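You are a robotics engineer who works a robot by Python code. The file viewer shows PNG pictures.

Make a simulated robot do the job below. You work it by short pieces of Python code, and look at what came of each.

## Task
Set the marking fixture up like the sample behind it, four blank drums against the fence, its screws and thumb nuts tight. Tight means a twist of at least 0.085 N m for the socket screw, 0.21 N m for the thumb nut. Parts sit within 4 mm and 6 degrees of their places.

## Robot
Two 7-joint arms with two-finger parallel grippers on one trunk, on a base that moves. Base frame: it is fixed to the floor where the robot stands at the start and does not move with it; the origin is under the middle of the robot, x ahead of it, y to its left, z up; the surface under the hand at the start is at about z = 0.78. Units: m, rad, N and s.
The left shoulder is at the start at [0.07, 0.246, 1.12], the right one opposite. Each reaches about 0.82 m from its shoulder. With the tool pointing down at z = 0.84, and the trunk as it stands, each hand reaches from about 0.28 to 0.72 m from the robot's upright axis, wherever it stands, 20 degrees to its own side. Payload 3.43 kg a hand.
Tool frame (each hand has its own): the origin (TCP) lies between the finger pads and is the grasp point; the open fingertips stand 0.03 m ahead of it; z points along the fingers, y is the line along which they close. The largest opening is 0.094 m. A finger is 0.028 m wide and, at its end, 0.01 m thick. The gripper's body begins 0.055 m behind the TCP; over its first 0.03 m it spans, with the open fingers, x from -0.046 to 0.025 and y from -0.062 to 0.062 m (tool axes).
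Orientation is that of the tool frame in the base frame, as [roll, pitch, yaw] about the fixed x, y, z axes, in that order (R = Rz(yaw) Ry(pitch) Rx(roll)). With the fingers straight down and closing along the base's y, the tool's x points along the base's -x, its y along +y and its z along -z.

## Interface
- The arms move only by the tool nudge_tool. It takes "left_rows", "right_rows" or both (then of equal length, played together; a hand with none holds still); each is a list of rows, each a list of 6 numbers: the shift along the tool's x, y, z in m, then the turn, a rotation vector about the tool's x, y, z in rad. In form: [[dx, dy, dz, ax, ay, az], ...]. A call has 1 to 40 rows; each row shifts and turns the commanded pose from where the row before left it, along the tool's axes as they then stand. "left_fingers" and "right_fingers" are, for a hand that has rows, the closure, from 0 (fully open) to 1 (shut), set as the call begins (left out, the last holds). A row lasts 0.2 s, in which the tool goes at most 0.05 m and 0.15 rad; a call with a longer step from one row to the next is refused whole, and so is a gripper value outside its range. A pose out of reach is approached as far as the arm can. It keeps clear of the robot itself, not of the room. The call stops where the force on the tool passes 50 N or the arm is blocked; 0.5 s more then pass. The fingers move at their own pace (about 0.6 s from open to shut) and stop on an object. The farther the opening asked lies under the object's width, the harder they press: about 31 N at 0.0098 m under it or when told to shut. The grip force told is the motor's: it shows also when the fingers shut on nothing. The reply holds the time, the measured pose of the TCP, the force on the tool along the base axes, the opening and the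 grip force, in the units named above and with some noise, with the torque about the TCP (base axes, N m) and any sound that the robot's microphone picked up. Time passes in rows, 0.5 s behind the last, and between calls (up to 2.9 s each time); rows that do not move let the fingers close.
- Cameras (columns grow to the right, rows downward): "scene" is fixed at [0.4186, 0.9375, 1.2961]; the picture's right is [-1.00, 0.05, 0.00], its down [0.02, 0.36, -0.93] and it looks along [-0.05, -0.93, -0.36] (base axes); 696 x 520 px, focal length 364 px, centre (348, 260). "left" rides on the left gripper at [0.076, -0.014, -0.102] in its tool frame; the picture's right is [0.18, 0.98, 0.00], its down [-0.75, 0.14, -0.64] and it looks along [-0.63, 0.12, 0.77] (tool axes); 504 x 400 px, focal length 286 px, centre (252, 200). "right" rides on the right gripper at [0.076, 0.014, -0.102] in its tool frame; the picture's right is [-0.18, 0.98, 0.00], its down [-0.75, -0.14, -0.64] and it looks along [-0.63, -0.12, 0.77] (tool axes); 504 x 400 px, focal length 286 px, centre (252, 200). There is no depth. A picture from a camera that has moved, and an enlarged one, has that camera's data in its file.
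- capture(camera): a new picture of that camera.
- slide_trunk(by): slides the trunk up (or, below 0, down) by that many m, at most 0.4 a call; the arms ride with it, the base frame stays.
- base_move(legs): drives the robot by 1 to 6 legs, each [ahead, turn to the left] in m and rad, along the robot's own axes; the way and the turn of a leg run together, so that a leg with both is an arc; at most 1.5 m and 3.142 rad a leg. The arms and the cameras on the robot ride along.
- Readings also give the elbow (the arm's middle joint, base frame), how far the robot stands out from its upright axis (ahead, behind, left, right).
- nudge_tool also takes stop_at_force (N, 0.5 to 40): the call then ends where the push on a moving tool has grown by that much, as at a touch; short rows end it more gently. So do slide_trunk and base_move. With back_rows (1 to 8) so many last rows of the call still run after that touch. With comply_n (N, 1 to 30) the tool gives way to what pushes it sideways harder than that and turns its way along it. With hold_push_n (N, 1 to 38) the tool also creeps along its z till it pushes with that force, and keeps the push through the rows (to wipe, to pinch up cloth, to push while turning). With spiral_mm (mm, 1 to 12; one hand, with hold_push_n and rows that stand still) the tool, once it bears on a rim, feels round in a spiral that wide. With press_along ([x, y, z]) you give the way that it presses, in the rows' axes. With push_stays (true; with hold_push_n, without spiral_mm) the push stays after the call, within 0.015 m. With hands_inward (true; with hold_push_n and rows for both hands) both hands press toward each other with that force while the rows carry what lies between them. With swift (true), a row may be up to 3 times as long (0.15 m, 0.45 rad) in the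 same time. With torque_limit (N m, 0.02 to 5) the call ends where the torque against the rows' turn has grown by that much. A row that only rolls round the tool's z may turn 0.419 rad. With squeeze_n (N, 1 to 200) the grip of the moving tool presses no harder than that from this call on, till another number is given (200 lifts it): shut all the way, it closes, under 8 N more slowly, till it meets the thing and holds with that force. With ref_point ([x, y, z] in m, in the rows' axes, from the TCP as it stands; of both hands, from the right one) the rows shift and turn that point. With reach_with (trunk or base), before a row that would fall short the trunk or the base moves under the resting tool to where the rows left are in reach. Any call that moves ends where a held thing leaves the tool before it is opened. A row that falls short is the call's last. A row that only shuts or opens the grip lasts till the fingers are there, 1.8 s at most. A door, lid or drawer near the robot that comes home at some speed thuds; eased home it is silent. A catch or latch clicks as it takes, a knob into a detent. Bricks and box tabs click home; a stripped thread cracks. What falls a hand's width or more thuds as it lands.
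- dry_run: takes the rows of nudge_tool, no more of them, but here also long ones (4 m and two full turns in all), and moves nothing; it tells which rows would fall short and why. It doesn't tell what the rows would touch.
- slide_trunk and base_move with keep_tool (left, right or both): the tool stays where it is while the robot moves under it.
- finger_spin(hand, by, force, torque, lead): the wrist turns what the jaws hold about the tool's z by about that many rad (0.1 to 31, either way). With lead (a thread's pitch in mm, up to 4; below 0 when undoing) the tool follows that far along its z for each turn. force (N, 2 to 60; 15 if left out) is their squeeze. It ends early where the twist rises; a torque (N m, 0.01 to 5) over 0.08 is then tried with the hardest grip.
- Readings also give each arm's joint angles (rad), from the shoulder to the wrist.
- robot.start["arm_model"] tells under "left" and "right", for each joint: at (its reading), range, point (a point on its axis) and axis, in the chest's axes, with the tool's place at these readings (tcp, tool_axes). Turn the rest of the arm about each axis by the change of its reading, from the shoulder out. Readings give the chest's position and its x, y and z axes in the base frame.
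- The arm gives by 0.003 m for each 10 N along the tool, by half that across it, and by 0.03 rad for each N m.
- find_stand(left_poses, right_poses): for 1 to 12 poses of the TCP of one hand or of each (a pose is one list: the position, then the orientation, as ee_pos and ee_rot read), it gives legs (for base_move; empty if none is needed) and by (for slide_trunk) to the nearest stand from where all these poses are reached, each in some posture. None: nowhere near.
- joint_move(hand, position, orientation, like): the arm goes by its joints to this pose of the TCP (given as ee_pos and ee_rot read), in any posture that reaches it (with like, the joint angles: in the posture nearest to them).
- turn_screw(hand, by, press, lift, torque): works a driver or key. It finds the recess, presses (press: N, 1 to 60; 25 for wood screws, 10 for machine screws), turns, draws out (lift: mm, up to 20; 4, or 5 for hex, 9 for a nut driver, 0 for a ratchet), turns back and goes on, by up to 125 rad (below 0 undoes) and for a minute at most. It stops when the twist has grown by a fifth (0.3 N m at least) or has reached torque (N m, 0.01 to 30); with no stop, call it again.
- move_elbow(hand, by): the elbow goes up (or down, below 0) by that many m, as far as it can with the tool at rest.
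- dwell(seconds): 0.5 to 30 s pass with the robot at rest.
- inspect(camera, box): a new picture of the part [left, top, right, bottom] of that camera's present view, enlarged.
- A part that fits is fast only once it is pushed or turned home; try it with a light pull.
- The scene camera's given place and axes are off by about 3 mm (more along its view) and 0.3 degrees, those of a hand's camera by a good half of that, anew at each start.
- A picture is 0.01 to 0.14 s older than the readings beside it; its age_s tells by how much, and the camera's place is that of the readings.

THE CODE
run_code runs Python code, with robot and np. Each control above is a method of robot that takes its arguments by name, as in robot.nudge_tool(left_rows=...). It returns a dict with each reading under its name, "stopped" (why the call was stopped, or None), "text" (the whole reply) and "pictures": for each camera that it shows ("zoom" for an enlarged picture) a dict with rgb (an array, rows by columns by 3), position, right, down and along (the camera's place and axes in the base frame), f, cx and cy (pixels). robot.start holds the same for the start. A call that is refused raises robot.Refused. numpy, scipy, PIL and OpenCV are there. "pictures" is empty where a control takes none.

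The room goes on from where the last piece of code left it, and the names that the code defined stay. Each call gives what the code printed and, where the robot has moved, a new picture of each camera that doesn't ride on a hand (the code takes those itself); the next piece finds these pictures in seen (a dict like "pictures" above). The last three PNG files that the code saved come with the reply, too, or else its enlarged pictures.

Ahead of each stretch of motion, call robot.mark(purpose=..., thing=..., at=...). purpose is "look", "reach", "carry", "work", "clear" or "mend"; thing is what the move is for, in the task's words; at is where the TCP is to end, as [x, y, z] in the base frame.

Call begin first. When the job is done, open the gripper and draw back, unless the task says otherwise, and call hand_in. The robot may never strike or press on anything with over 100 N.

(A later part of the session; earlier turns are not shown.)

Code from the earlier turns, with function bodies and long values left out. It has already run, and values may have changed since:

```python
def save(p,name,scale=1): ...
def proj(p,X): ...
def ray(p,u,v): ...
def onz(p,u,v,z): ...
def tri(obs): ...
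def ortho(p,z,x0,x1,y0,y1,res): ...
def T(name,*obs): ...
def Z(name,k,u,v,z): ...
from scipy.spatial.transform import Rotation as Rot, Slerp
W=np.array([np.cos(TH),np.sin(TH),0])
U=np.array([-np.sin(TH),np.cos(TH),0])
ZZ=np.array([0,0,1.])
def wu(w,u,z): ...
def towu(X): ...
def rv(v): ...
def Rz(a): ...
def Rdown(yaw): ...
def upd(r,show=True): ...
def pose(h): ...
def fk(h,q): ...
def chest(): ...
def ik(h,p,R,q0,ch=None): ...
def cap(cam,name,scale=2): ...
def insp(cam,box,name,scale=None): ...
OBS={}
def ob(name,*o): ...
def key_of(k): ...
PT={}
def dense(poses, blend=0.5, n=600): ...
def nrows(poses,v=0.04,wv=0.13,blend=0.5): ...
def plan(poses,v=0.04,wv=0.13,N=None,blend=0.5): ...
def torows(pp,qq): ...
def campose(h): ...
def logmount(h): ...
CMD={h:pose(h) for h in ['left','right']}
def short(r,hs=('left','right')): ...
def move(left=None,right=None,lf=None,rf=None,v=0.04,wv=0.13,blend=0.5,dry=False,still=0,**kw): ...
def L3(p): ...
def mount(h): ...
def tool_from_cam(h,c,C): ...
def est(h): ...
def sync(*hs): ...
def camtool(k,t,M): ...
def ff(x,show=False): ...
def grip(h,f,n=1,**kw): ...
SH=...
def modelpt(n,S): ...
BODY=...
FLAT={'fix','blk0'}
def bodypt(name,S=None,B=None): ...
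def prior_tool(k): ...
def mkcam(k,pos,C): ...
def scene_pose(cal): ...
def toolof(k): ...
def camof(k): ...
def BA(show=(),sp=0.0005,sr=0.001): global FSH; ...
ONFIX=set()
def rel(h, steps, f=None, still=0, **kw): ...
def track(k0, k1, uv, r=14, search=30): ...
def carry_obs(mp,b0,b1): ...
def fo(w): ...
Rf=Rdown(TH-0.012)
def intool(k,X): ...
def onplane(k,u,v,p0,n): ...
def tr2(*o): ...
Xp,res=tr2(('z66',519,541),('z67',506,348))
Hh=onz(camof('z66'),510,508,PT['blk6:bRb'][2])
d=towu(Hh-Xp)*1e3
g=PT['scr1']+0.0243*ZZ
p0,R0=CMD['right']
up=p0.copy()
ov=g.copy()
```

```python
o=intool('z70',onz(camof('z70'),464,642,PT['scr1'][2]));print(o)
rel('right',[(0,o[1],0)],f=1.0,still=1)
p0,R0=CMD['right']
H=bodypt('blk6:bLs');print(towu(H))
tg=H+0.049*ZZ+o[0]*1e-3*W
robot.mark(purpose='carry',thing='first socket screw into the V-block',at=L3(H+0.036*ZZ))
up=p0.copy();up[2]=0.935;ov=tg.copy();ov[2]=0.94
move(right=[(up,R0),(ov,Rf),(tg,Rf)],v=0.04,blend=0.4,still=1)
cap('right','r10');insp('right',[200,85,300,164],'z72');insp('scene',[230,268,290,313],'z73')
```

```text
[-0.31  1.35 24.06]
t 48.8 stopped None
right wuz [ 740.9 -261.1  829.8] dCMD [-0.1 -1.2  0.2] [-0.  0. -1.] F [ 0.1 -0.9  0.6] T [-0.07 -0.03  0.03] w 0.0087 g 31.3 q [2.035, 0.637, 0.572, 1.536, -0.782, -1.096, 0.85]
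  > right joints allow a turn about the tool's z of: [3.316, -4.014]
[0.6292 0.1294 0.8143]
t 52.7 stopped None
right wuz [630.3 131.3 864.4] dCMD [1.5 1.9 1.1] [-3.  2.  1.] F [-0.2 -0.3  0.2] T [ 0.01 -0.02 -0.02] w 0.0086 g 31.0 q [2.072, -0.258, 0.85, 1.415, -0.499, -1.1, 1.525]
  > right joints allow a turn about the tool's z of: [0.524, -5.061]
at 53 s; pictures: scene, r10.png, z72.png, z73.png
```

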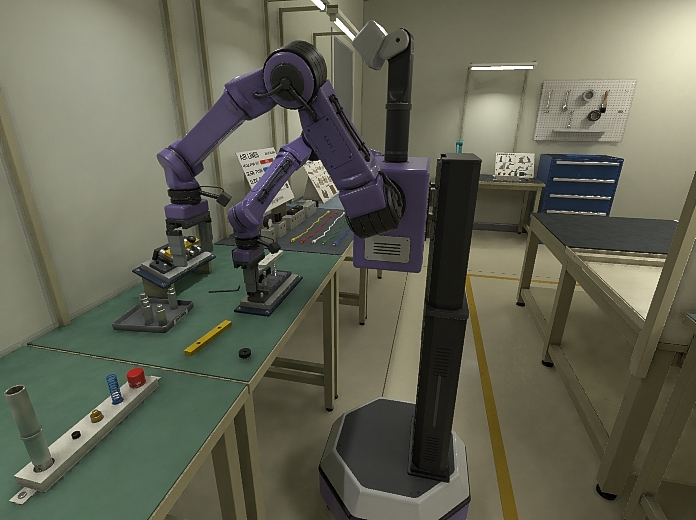

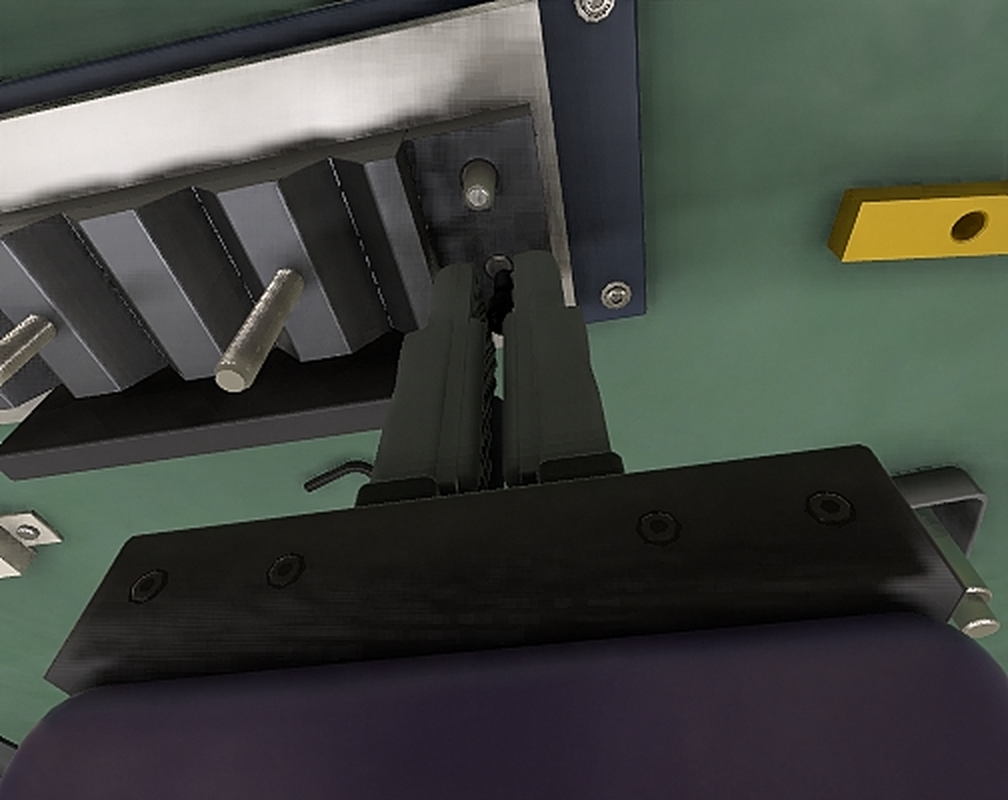

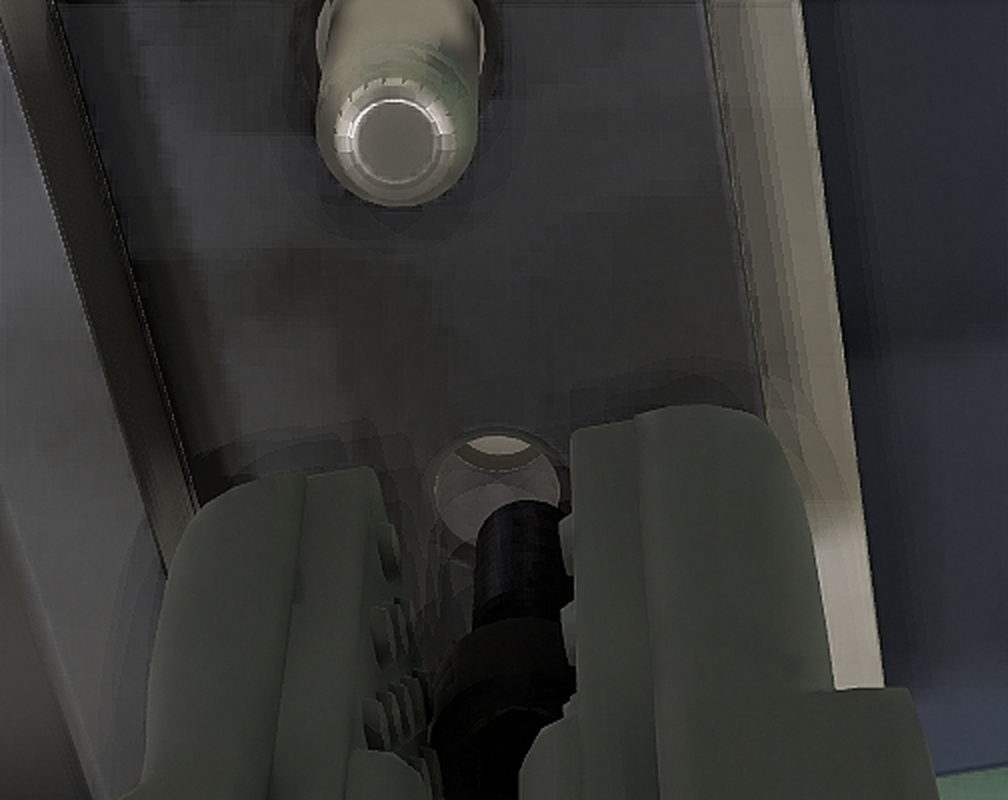

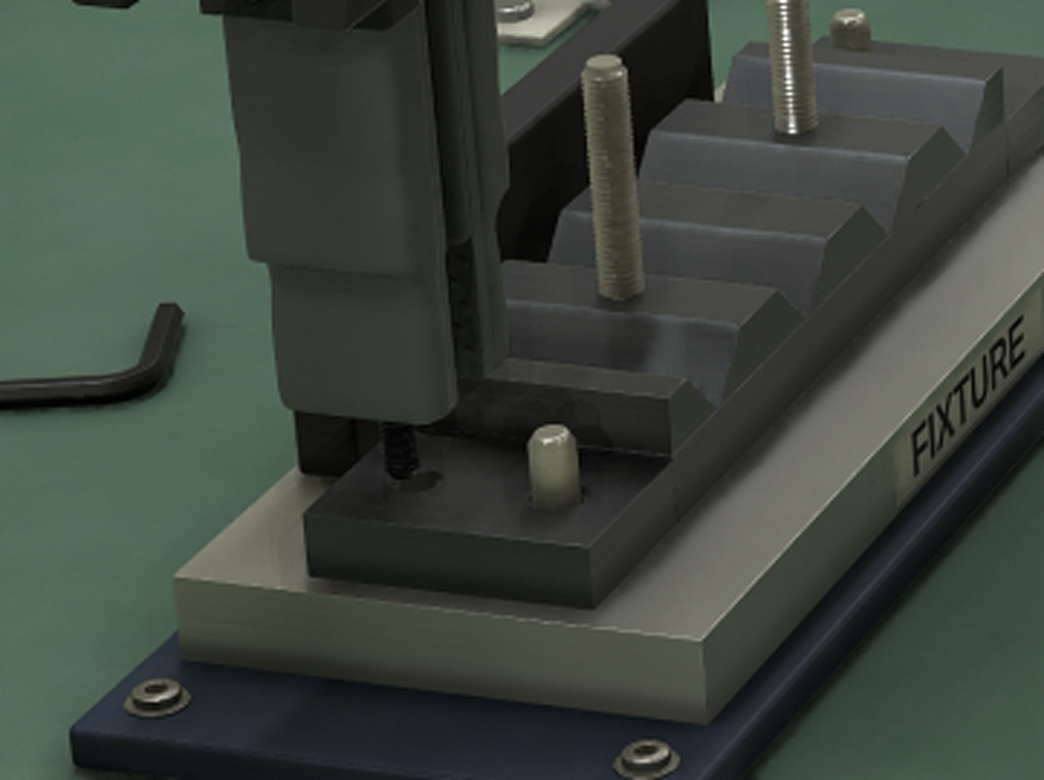

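```python
Xp,res=tr2(('z72',527,547),('z73',403,470));print(res*1e3,intool('z72',Xp))
Hh,res=tr2(('z72',497,490),('z73',416,479));print(res*1e3,towu(Hh),towu(bodypt('fix:Ls')));d=towu(Hh-Xp)*1e3;print(d)
Hh=onz(camof('z72'),497,490,PT['blk6:bRb'][2]);print(towu(Hh-Xp)*1e3)
Xq,res=tr2(('z72',394,140),('z73',552,431));print('pin top',towu(Xq),res*1e3)
```

```text
[0.1559 0.1559] [-0.91  0.04 47.34]
[0.37 0.37] [0.6288 0.1302 0.8148] [0.6297 0.1298 0.8025]
[-2.1817 -1.1075 -2.1784]
[-2.2788 -1.2525 -2.7913]
pin top [0.6033 0.1303 0.8268] [0.0508 0.0508]
at 53 s; pictures: none, as the robot has not moved
```

```python
rel('right',[(-2.2,-1.2,0),(0,0,-0.7),(0,0,-1.5),(0,0,-2),(0.3,0,-2.5),(0,0,-2.5),(0,0,-2),(0,0,-2),(0,0,-1.5),(0,0,-1.5),(0,0,-1.5)],stop_at_force=7)
insp('right',[200,85,300,164],'z74');insp('scene',[230,268,290,313],'z75')
```

```text
t 55.1 stopped None
right wuz [628.8 130.5 848.8] dCMD [0.5 0.3 2.1] [-0. -2. -2.] F [ 1.4 -0.   2.8] T [-0.08 -0.01  0.01] w 0.0086 g 31.0 q [2.051, -0.276, 0.824, 1.415, -0.518, -1.061, 1.522]
  > right joints allow a turn about the tool's z of: [0.524, -5.061]
at 55 s; pictures: scene, z74.png, z75.png
```

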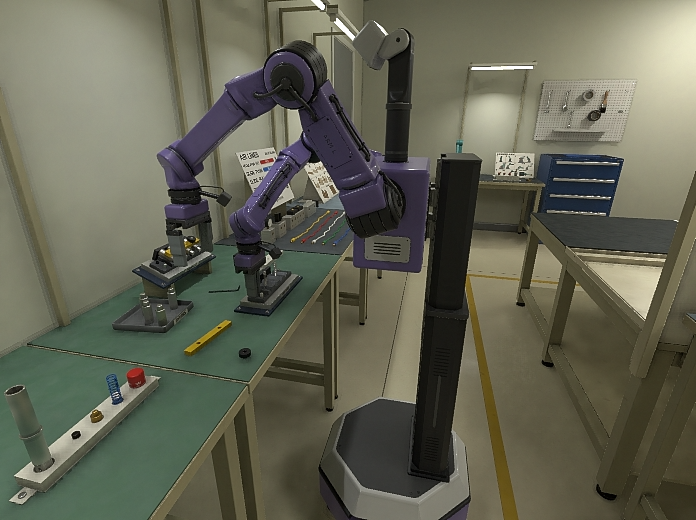

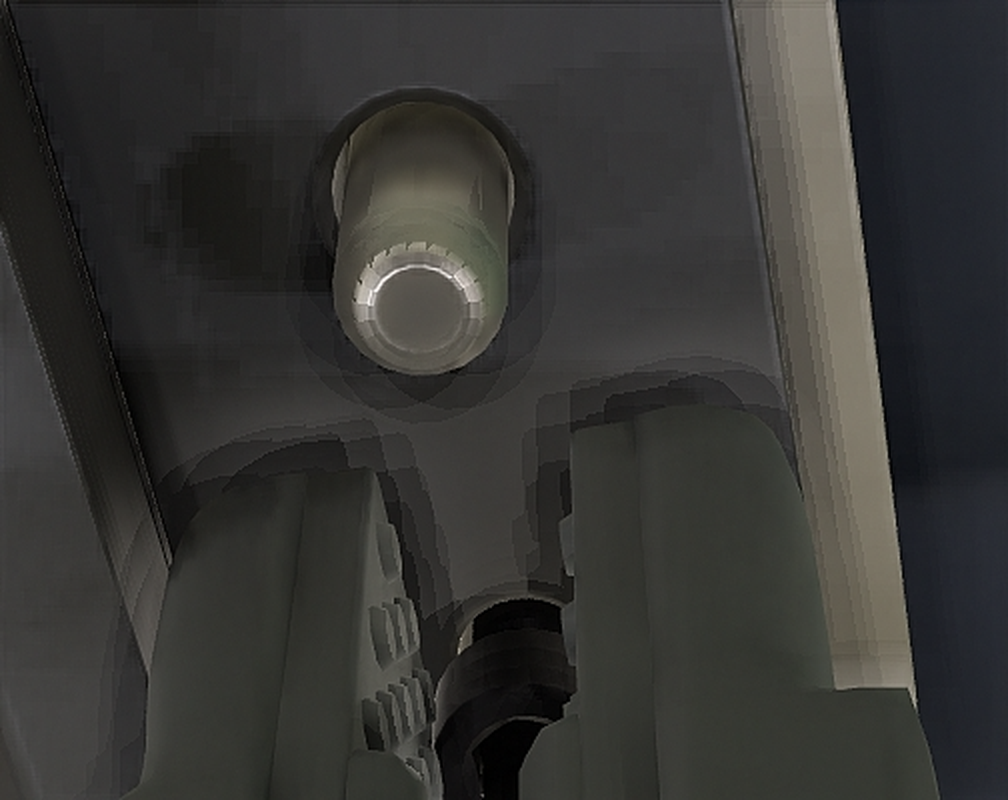

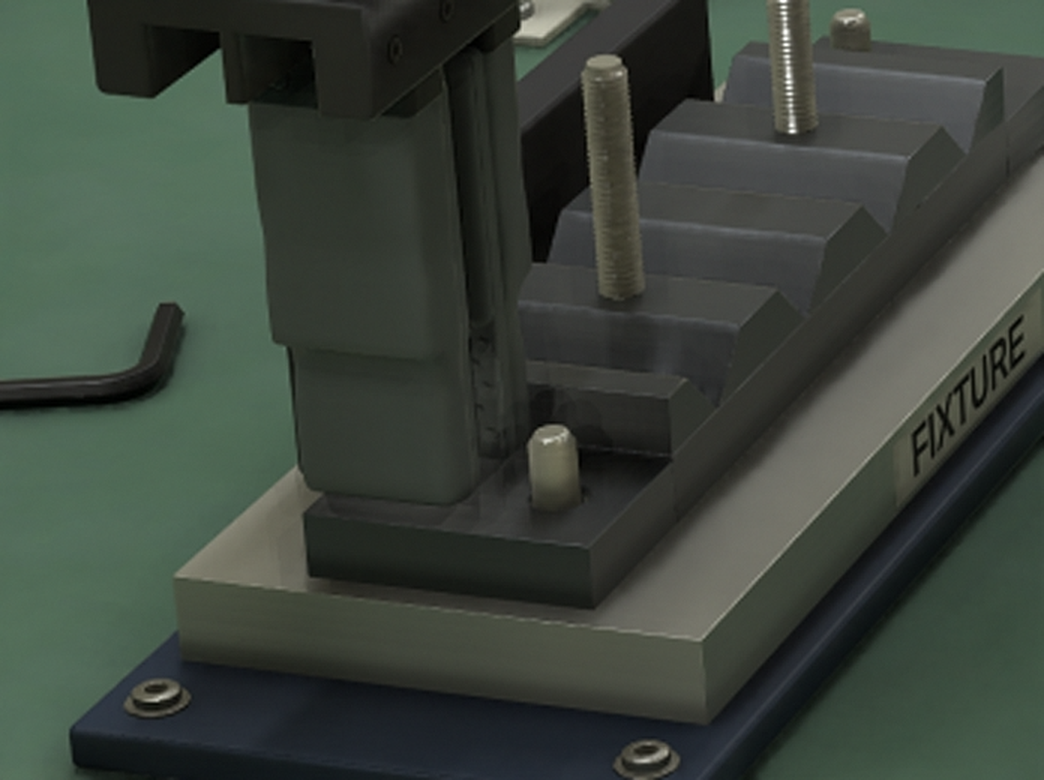

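```python
robot.mark(purpose='clear',thing='first socket screw',at=L3(est('right')[0]+0.03*ZZ))
rel('right',[(0,0,0.5),(0,0,1.5),(0,0,10),(0,0,20)],f=fo(0.0133))
insp('right',[200,75,300,154],'z76')
g=PT['scr2']+0.0243*ZZ+0.0007*U
robot.mark(purpose='reach',thing='second socket screw',at=L3(g))
p0,R0=CMD['right'];up=p0.copy();up[2]=0.925;ov=g.copy();ov[2]=0.915
move(right=[(up,R0),(ov,Rf),(g,Rf)],rf=fo(0.026),v=0.042,blend=0.5)
insp('right',[190,70,330,181],'z77');insp('scene',[230,268,290,313],'z78')
print(intool('z77',PT['scr2']),proj(camof('z77'),PT['scr2']))
```

```text
t 57.2 stopped None
right wuz [628.  129.7 878.5] dCMD [-0.4 -0.7 -2.5] [-1.  2. -0.] F [0.  0.3 0.1] T [0.01 0.   0.  ] w 0.0133 g 0.1 q [2.115, -0.251, 0.857, 1.438, -0.464, -1.11, 1.522]
  > right joints allow a turn about the tool's z of: [0.524, -5.061]
t 61.0 stopped None
right wuz [ 740.3 -300.4  830.2] dCMD [-0.3  1.4  0.1] [ 2. -1. -0.] F [-0.5  0.1  0.8] T [-0.02  0.01 -0.02] w 0.0267 g 0.0 q [2.051, 0.714, 0.539, 1.517, -0.78, -1.105, 0.759]
  > right joints allow a turn about the tool's z of: [3.316, -4.014]
[ 0.03 -1.52 24.5 ] [423.6159 641.0735]
at 61 s; pictures: scene, z76.png, z77.png, z78.png
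```

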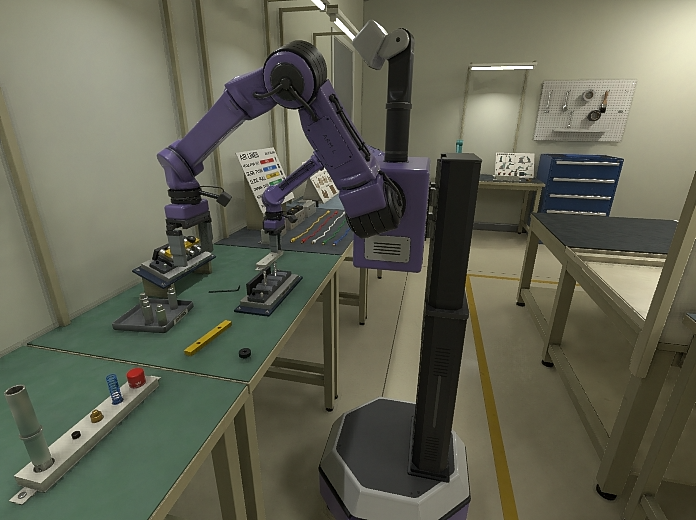

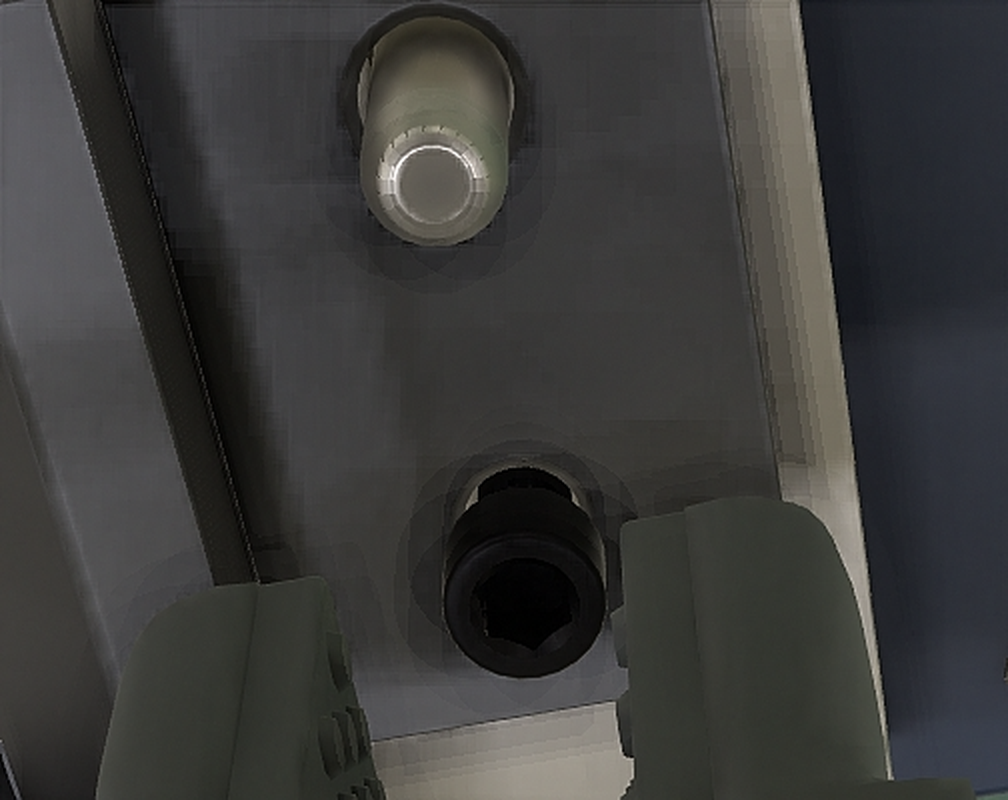

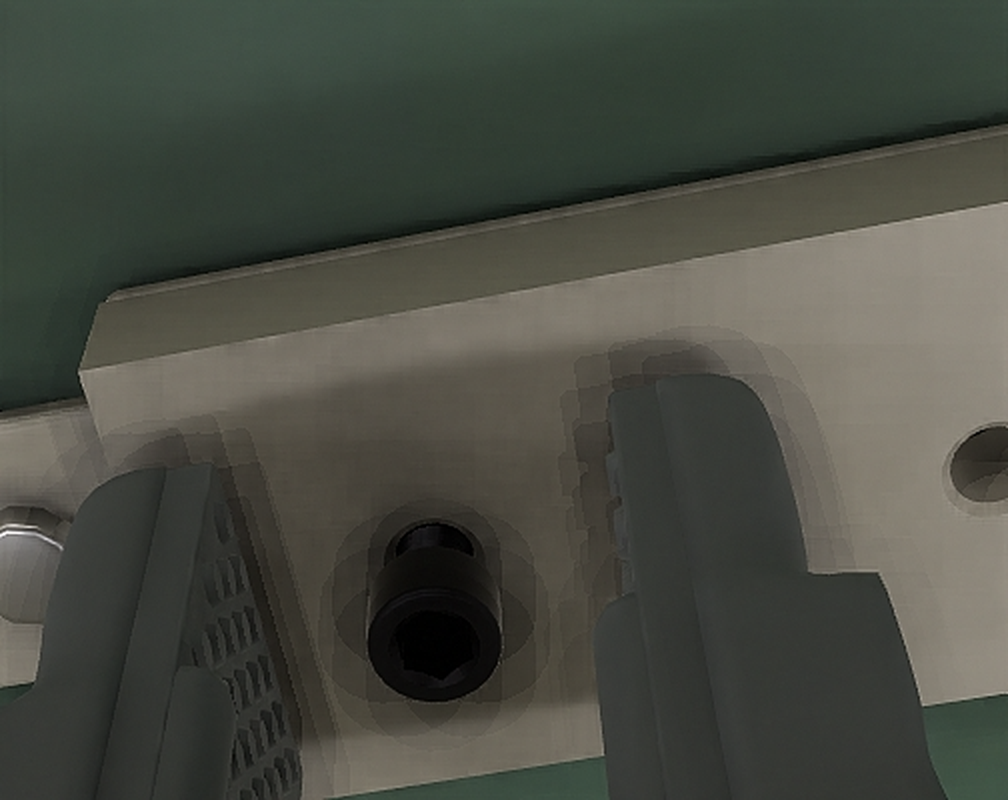

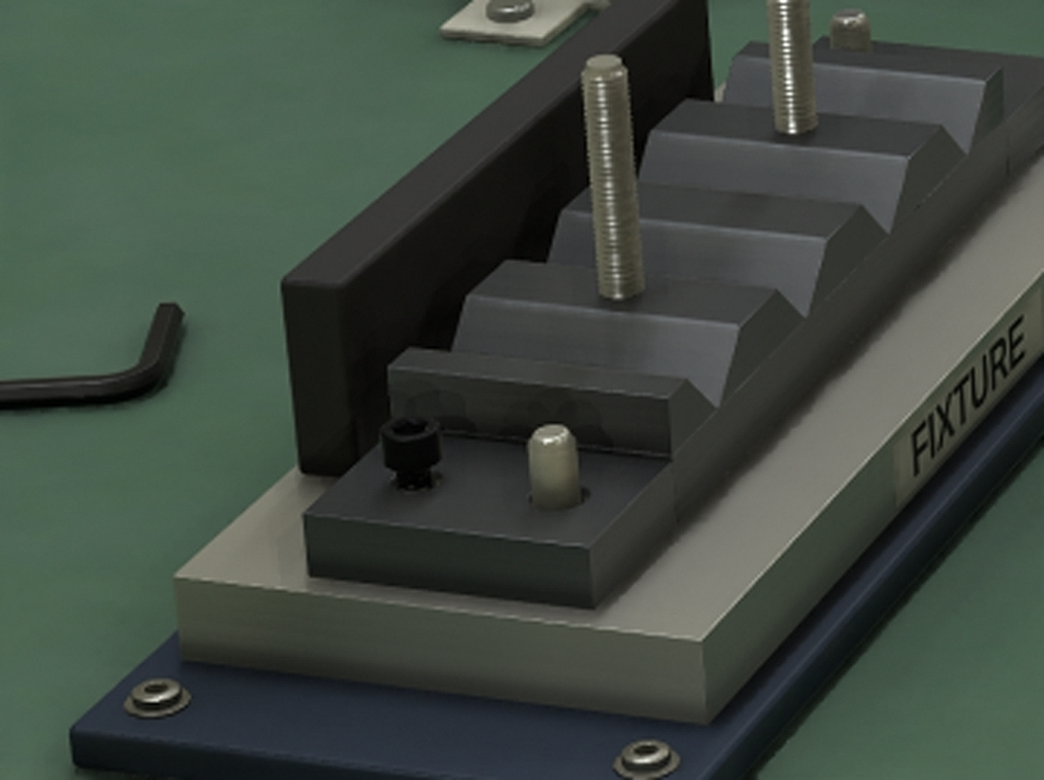

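```python
o=intool('z77',onz(camof('z77'),435,645,PT['scr2'][2]));print(o)
rel('right',[(0,o[1],0)],f=1.0,still=1)
p0,R0=CMD['right']
H=bodypt('fix:Rs')+SH['ft']*ZZ+0.0004*W;print(towu(H))
tg=H+0.0515*ZZ+o[0]*1e-3*W
robot.mark(purpose='carry',thing='second socket screw into the V-block',at=L3(H+0.035*ZZ))
up=p0.copy();up[2]=0.895;ov=tg.copy();ov[2]=0.905
move(right=[(up,R0),(ov,Rf),(tg,Rf)],v=0.04,blend=0.45,still=1)
cap('right','r11');insp('right',[200,85,300,164],'z79');insp('scene',[250,250,310,295],'z80')
```

```text
[-0.44 -0.78 24.5 ]
t 61.8 stopped None
right wuz [ 740.6 -300.8  830.1] dCMD [-0.   1.  -0.2] [2. 0. 0.] F [-0.1  0.4  0.1] T [-0.01  0.02 -0.02] w 0.0088 g 30.5 q [2.051, 0.714, 0.539, 1.513, -0.778, -1.105, 0.756]
  > right joints allow a turn about the tool's z of: [3.316, -4.014]
[ 0.6017 -0.0558  0.8143]
t 65.0 stopped None
right wuz [599.5 -58.1 864.5] dCMD [-1.7 -2.3 -1.3] [ 2. -1. -0.] F [ 0.4 -0.1 -0.7] T [ 0.01 -0.02  0.03] w 0.0088 g 30.7 q [2.285, 0.244, 0.661, 2.037, -0.817, -0.871, 1.464]
  > right joints allow a turn about the tool's z of: [2.269, -4.887]
at 65 s; pictures: scene, r11.png, z79.png, z80.png
```

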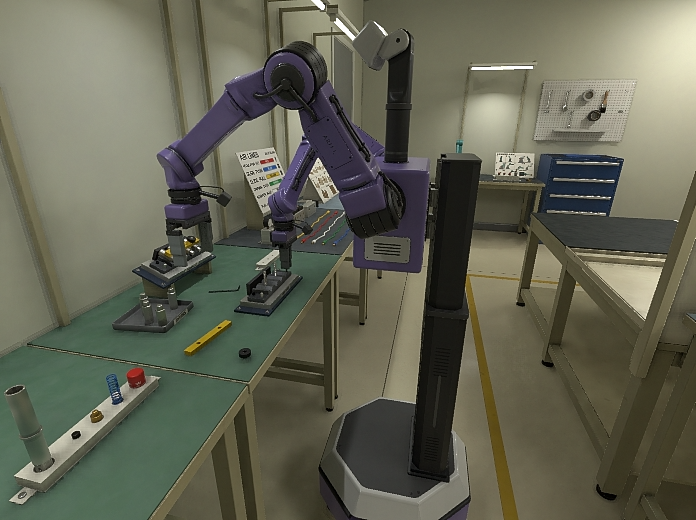

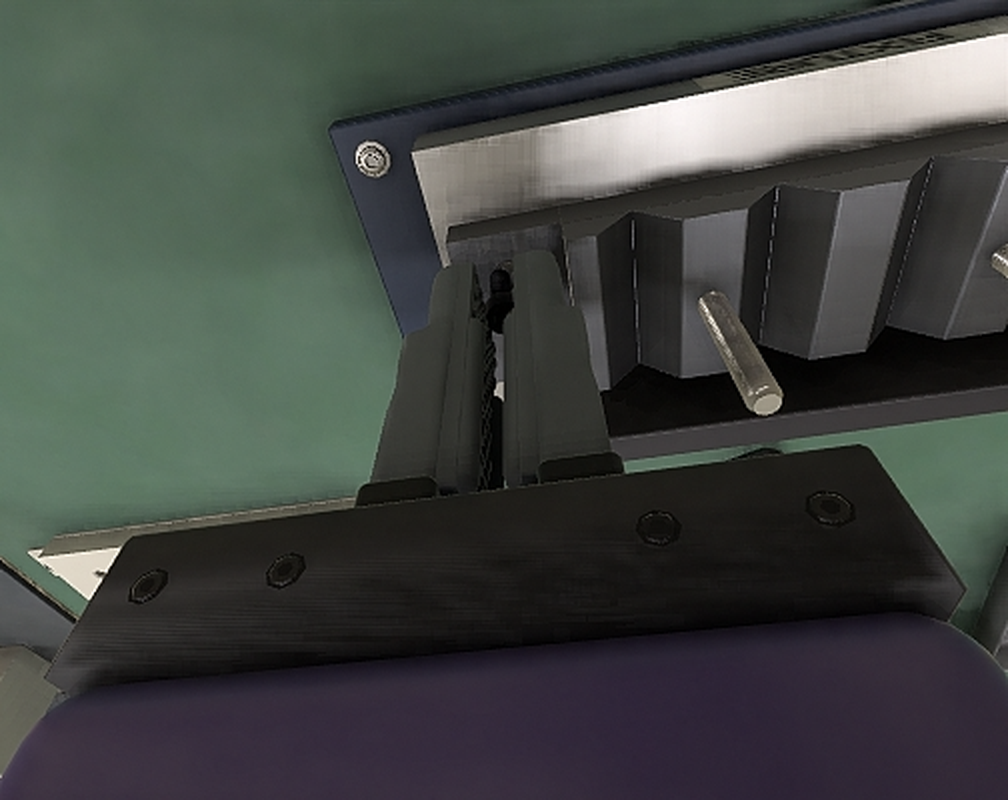

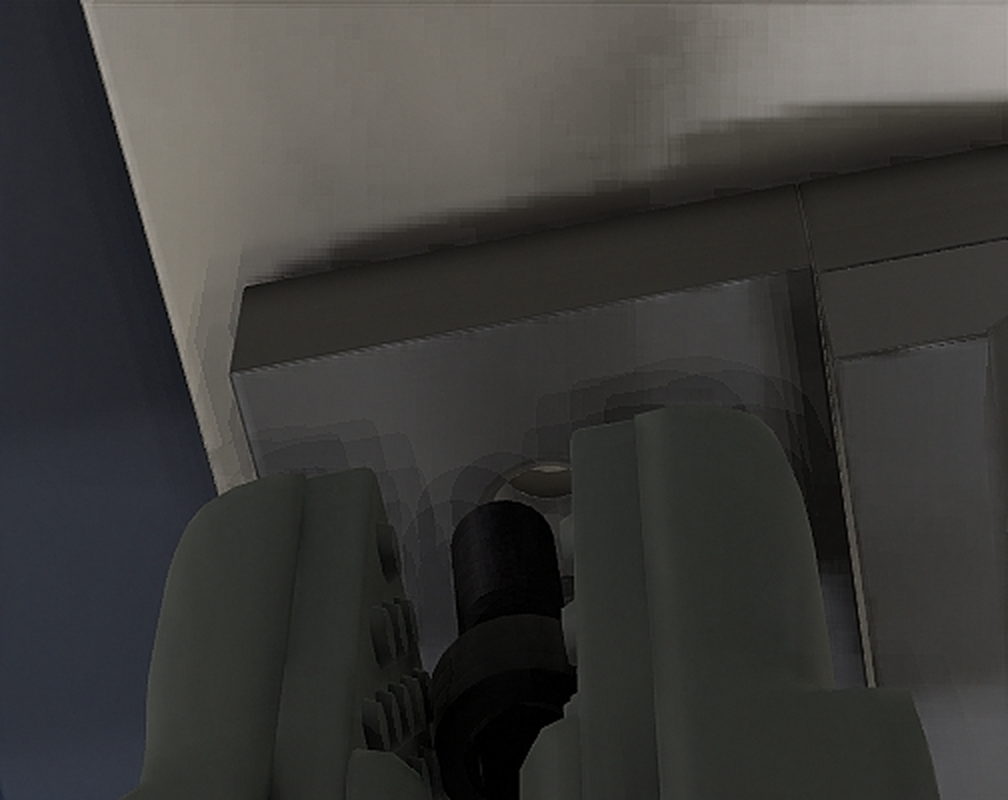

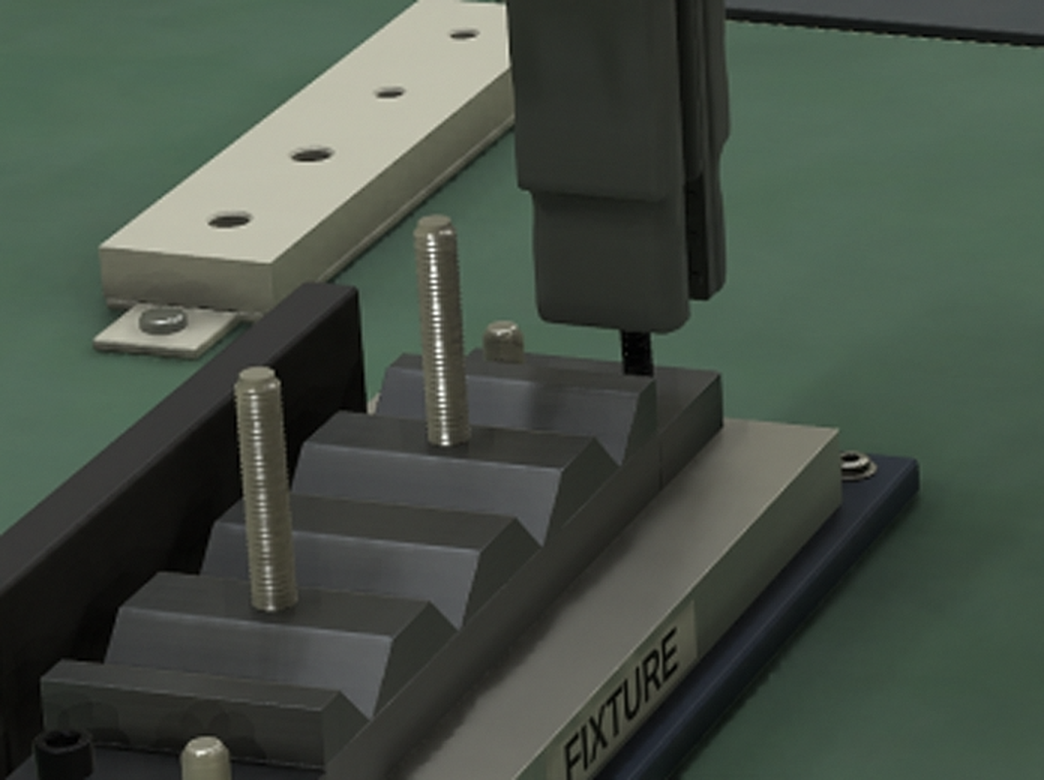

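```python
BODY['blk7']=BODY['fix'].copy();FLAT.add('blk7');ONFIX.add('blk7')
ob('blk7:bRF',('z79',231,374),('z80',720,372));ob('blk7:bRFb',('z79',246,286));ob('blk7:stepTR',('z79',836,361));ob('blk7:studR',('r11',767,403),('z80',434,222));ob('blk7:studL',('z80',257,374),('z78',604,63))
ob('blk7:bLF',('z78',589,547));ob('blk7:bLB',('z78',303,514));ob('fix:pRF',('r11',412,151))
ob('pinL',('z72',394,140),('z76',434,185),('z74',420,306),('z78',552,431));ob('scrL',('z76',525,605),('z78',411,428))
a=BA(show=['pinL','scrL','blk7:bRF'])
for n in ['Lb','Ls','Rb','Rs']:print(n,towu(bodypt('blk7:b'+n)-bodypt('fix:'+n))*1e3)
p,R=toolof('z79');Xp=onplane('z79',502,548,p+R@np.array([0,0,0.0477]),R[:,2]);print(intool('z79',Xp),proj(camof('z80'),Xp))
H=bodypt('blk7:bRs');print(proj(camof('z79'),H),towu(H-Xp)*1e3)
```

```text
rms 0.82 scene [ 0.9  4.   4.7  3.3  4.4 -6.3] L [  77.   -14.1 -102.6   -0.5    0.8    3.4] R [  76.8   14.6 -101.8   -1.2   -0.5   -0.8] fing [13.9  0.3 29.8]
{'hw': np.float64(13.1), 'hu': np.float64(93.0), 'pw': np.float64(47.8), 'pu': np.float64(113.6), 'bw': np.float64(25.8), 'bu': np.float64(108.8), 'ft': np.float64(11.7), 'su': np.float64(75.9), 'sh': np.float64(11.9), 'du': np.float64(38.1), 'dh': np.float64(55.9), 'fw': np.float64(34.2), 'fu': np.float64(74.2), 'fh': np.float64(37.2), 'fth': np.float64(10.4)}
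fix [615.52  37.12 802.48  -0.2   -0.02 -12.46]
blk0 [ 826.62 -185.28  778.65    0.07    0.02   22.05]
blk3 [614.78  37.2  802.5    0.     0.03 -15.13]
blk5 [615.93  36.83 802.5    0.09   0.03  -7.09]
blk6 [615.74  36.42 802.47   0.04   0.02  -4.5 ]
blk7 [615.56  37.03 802.49   0.02  -0.    -7.79]
pinL [603.5 130.2 826.6] {'z72': 0.1, 'z76': 0.4, 'z74': 0.3, 'z78': 0.2}
scrL [629.5 129.8 824.1] {'z76': 0.1, 'z78': 0.1}
fix:fbLF [650.7 110.9 802.5] {'z2': 2.2, 'z6': 1.6, 'z12': 3.9}
blk5:bRF [589.3 -71.8 814.2] {'z54': 4.8}
blk5:bLF [590.9 145.8 814.2] {'z55': 4.0, 'z56': 1.0}
blk5:bLb [603.5 129.9 814.2] {'z55': 1.1, 'z56': 1.7, 'z59': 7.9, 'z60': 0.9}
blk7:bRF [588.9 -71.6 814.2] {'z79': 0.7, 'z80': 0.5}
Lb [-0.4033 -0.1475 11.76  ]
Ls [-0.4021 -0.0255 11.7595]
Rb [ 0.4667 -0.0343 11.7186]
Rs [ 0.4654 -0.1563 11.7191]
[-1.08 -1.39 47.7 ] [635.8082 379.2294]
[550.9797 527.6342] [ 0.5755  2.7752 -2.4919]
at 65 s; pictures: none, as the robot has not moved
```

```python
rel('right',[(0.5,2.7,0),(0,0,-0.7),(0,0,-1.5),(0,0,-2),(0,-0.3,-2.5),(0,-0.4,-2.5),(0,-0.4,-2),(0,0,-2),(0,0,-1.5),(0,0,-1.5),(0,0,-1.5)],stop_at_force=7)
insp('right',[200,85,300,164],'z81');insp('scene',[250,250,310,295],'z82')
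```

```text
t 67.6 stopped None
right wuz [600.8 -55.6 848.3] dCMD [ 0.4 -0.2  1.6] [-0. -0.  1.] F [-0.5  0.4  3.6] T [-0.02  0.06 -0.03] w 0.0087 g 31.2 q [2.25, 0.213, 0.642, 2.016, -0.846, -0.831, 1.466]
  > right joints allow a turn about the tool's z of: [2.269, -4.887]
at 68 s; pictures: scene, z81.png, z82.png
```

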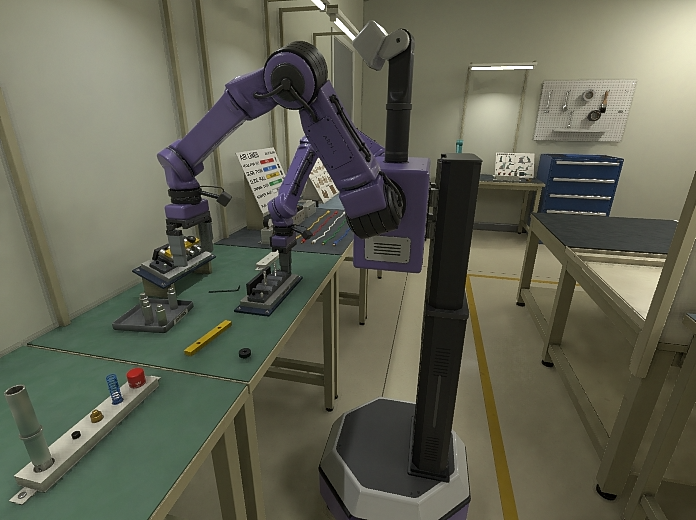

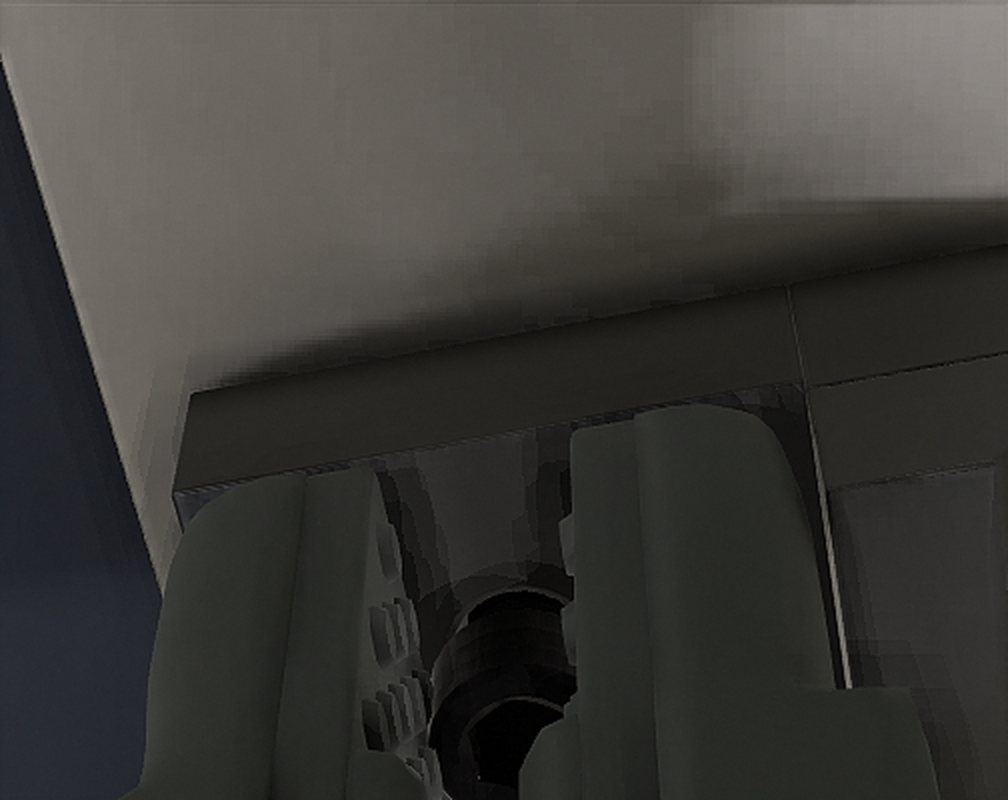

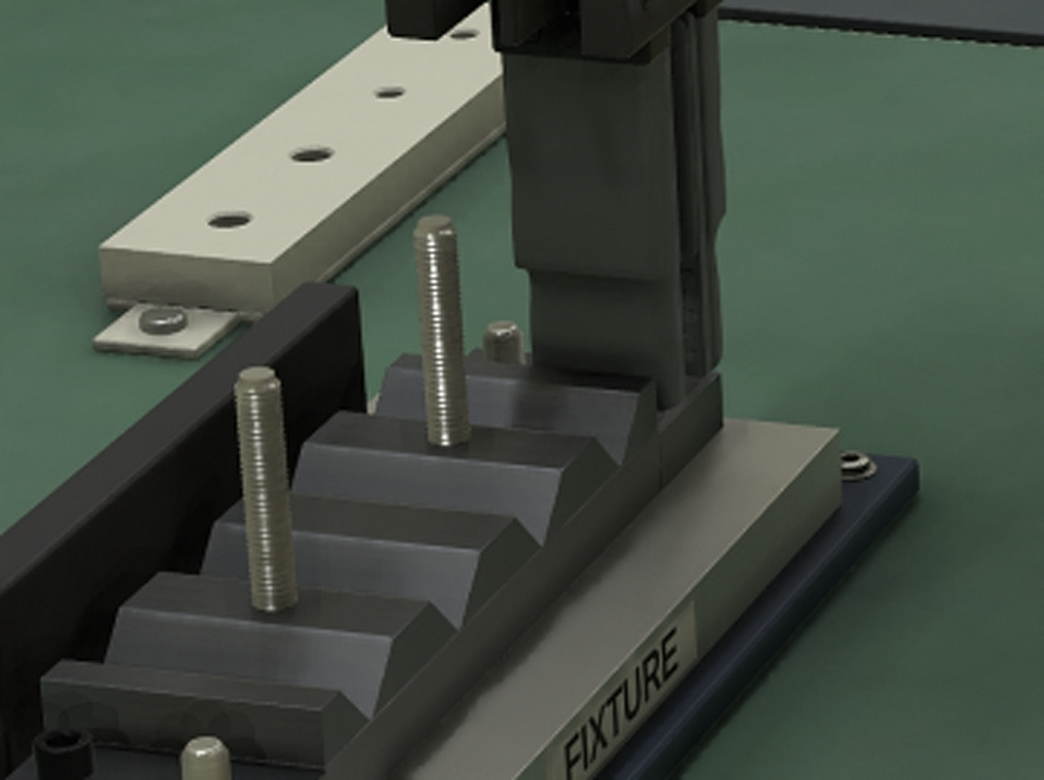

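```python
robot.mark(purpose='clear',thing='second socket screw',at=L3(est('right')[0]+0.03*ZZ))
rel('right',[(0,-0.3,0.5),(0,-0.3,1.5),(0,0,10),(0,0,20)],f=fo(0.0130))
insp('right',[200,75,300,154],'z83');insp('scene',[250,250,310,295],'z84')
ZT=BODY['blk0'][2]
kT=PT['keyT'].copy();k5=PT['key5'].copy();kS=PT['keyS'].copy();print(towu(kT),towu(k5),towu(kS),ZT)
ka=kT-k5;ka[2]=0;ka/=np.linalg.norm(ka);kb=np.cross(ka,ZZ);print('len',(kT-kS)@ka,(kS-kT)@kb)
Rk=Rdown(np.arctan2(ka[1],ka[0]))
gk=kT-0.020*ka;gk[2]=ZT+0.0307
al=np.radians(45)
zA=-np.sin(al)*U-np.cos(al)*ZZ;xA=-np.cos(al)*U+np.sin(al)*ZZ;RA=np.stack([xA,np.cross(zA,xA),zA],1)
RB=np.stack([-W,-zA,-xA],1);print(np.linalg.det(RA),np.linalg.det(RB))
Kp=wu(.63,.07,.96);pA=Kp-0.028*zA;pB=Kp+0.060*xA
sync('left','right');p0,R0=CMD['right']
Rmid=Slerp([0,1],Rot.from_matrix([R0,RB]))(0.6).as_matrix()
pathR=[(p0+0.05*ZZ,R0),(wu(.61,-.10,1.0),Rmid)]
pathL=[(gk+0.12*ZZ,Rk),(gk+0.022*ZZ,Rk)]
move(left=pathL,right=pathR,dry=True)
move(left=pathL+[(gk+0.1*ZZ,Rk),(pA,RA)],right=pathR+[(pB+0.06*xA,RB),(pB,RB)],dry=True)
```

```text
t 69.3 stopped None
right wuz [600.3 -55.8 880.3] dCMD [-0.5  0.  -0.4] [-0.  0.  1.] F [-0.  -0.3 -0.5] T [-0.02 -0.04 -0.03] w 0.0134 g 0.1 q [2.314, 0.26, 0.679, 2.039, -0.775, -0.909, 1.454]
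  > right joints allow a turn about the tool's z of: [2.443, -5.061]
[0.815  0.076  0.7809] [0.7708 0.0592 0.7837] [0.7403 0.0124 0.7821] 0.7786478113623012
len 0.09240821410756679 0.03293624437561466
0.9999999999999998 0.9999999999999999
11 every row is in reach
23 every row is in reach
at 69 s; pictures: scene, z83.png, z84.png
```

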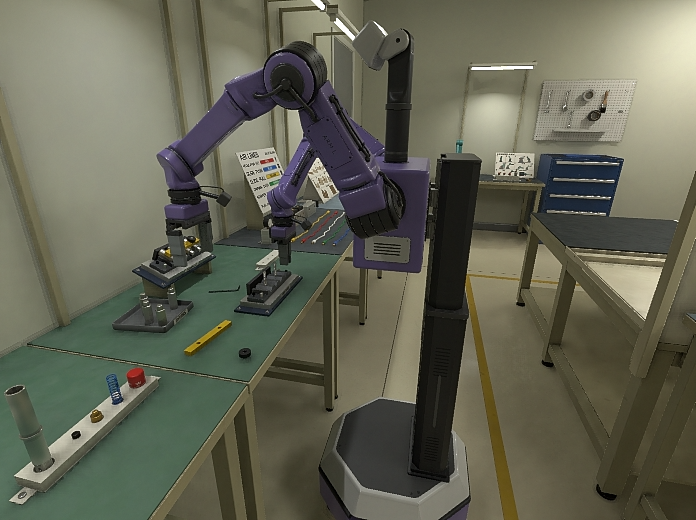

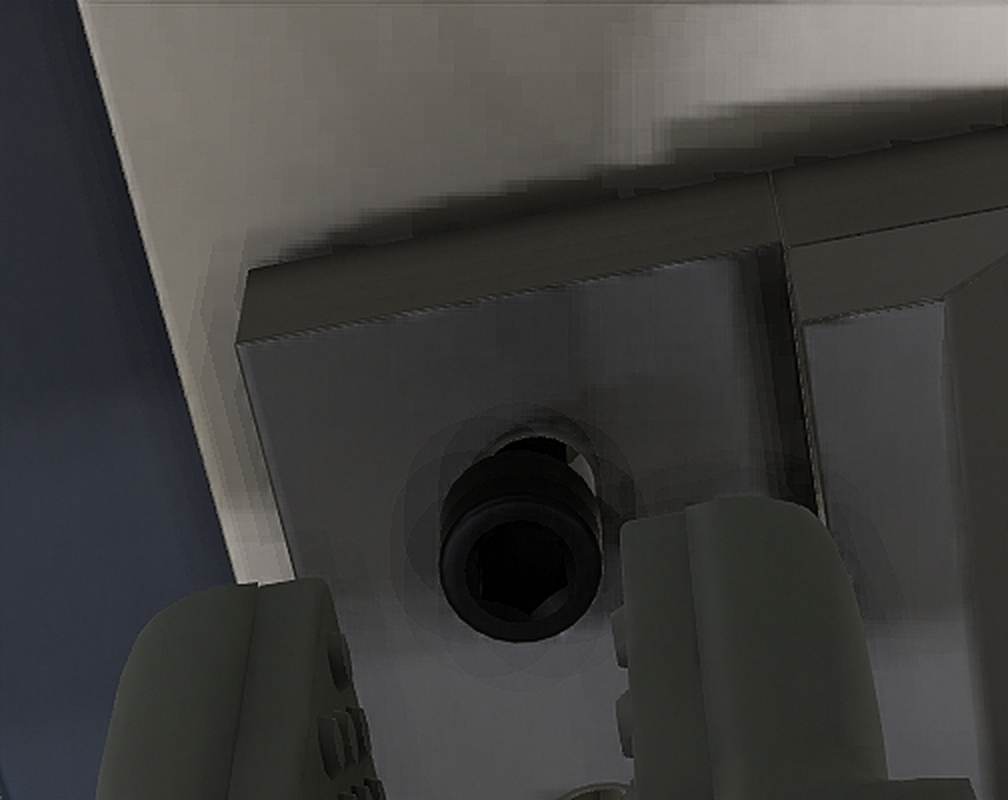

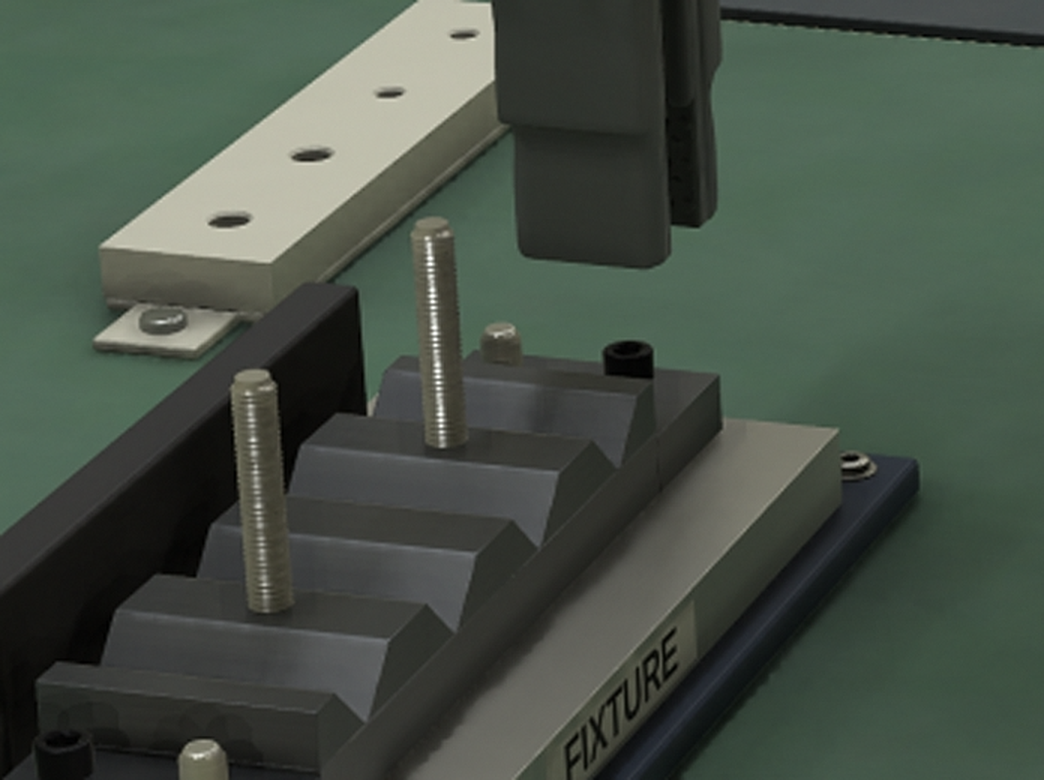

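```python
BODY['blk8']=BODY['fix'].copy();FLAT.add('blk8');ONFIX.add('blk8')
insp('scene',[230,268,290,313],'z85')
carry_obs({'z80':'z84','z78':'z85'},'blk7','blk8')
ob('blk8:bRF',('z83',236,345));ob('blk8:bRFb',('z83',249,270));ob('blk8:stepTR',('z83',803,324));ob('scrR',('z83',521,568),('z84',628,349))
x,y,q=track('z78','z85',(411,428),25,14);print(x,y,q)
a=BA(show=['scrR'])
for n in ['Lb','Ls','Rb','Rs']:print(n,towu(bodypt('blk8:b'+n)-bodypt('fix:'+n))*1e3,towu(bodypt('fix:'+n))*1e3)
```

```text
blk7:bRF z80 -1.7 2.4 0.99 | blk7:studR z80 -2.6 2.1 0.96 | blk7:studL z80 -4.1 2.4 0.97 | blk7:studL z78 -4.0 2.5 0.97 | blk7:bLF z78 -5.6 3.1 0.94 | blk7:bLB z78 -5.4 2.5 0.99 | 410.4896443784237 428.0642678588629 0.9464452
rms 0.81 scene [ 0.9  3.9  4.5  3.2  4.4 -6.4] L [  77.1  -14.1 -102.7   -0.5    0.8    3.4] R [  76.8   14.6 -101.8   -1.2   -0.4   -0.8] fing [13.9  0.3 29.8]
{'hw': np.float64(13.1), 'hu': np.float64(93.0), 'pw': np.float64(47.8), 'pu': np.float64(113.6), 'bw': np.float64(25.8), 'bu': np.float64(108.8), 'ft': np.float64(11.7), 'su': np.float64(75.8), 'sh': np.float64(11.9), 'du': np.float64(38.0), 'dh': np.float64(55.9), 'fw': np.float64(34.2), 'fu': np.float64(74.2), 'fh': np.float64(37.2), 'fth': np.float64(10.4)}
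fix [615.48  37.11 802.5   -0.2   -0.02 -12.49]
blk0 [ 826.58 -185.3   778.66    0.07    0.02   22.  ]
blk3 [614.73  37.19 802.52   0.     0.02 -15.16]
blk5 [615.89  36.81 802.52   0.09   0.02  -7.12]
blk6 [615.7   36.39 802.5    0.04   0.02  -4.53]
blk7 [615.51  37.   802.51   0.02  -0.    -7.81]
blk8 [615.62  38.09 802.5   -0.02   0.01 -11.29]
scrR [601.2 -55.7 824.3] {'z83': 0.0, 'z84': 0.0}
fix:fbLF [650.6 110.9 802.5] {'z2': 2.2, 'z6': 1.6, 'z12': 3.9}
blk5:bRF [589.3 -71.8 814.2] {'z54': 4.9}
blk5:bLF [590.8 145.8 814.3] {'z55': 3.9, 'z56': 1.0}
blk5:bLb [603.5 129.9 814.3] {'z55': 1.1, 'z56': 1.7, 'z59': 7.8, 'z60': 0.9}
Lb [ 0.0348  0.9687 11.7533] [603.5825 130.2609 802.4845]
Ls [ 0.0352  1.     11.7523] [629.6954 129.9348 802.4851]
Rb [ 0.2577  0.9973 11.7188] [627.3725 -56.0483 802.5226]
Rs [ 0.2573  0.9661 11.7197] [601.2596 -55.7222 802.5221]
at 69 s; pictures: z85.png
```

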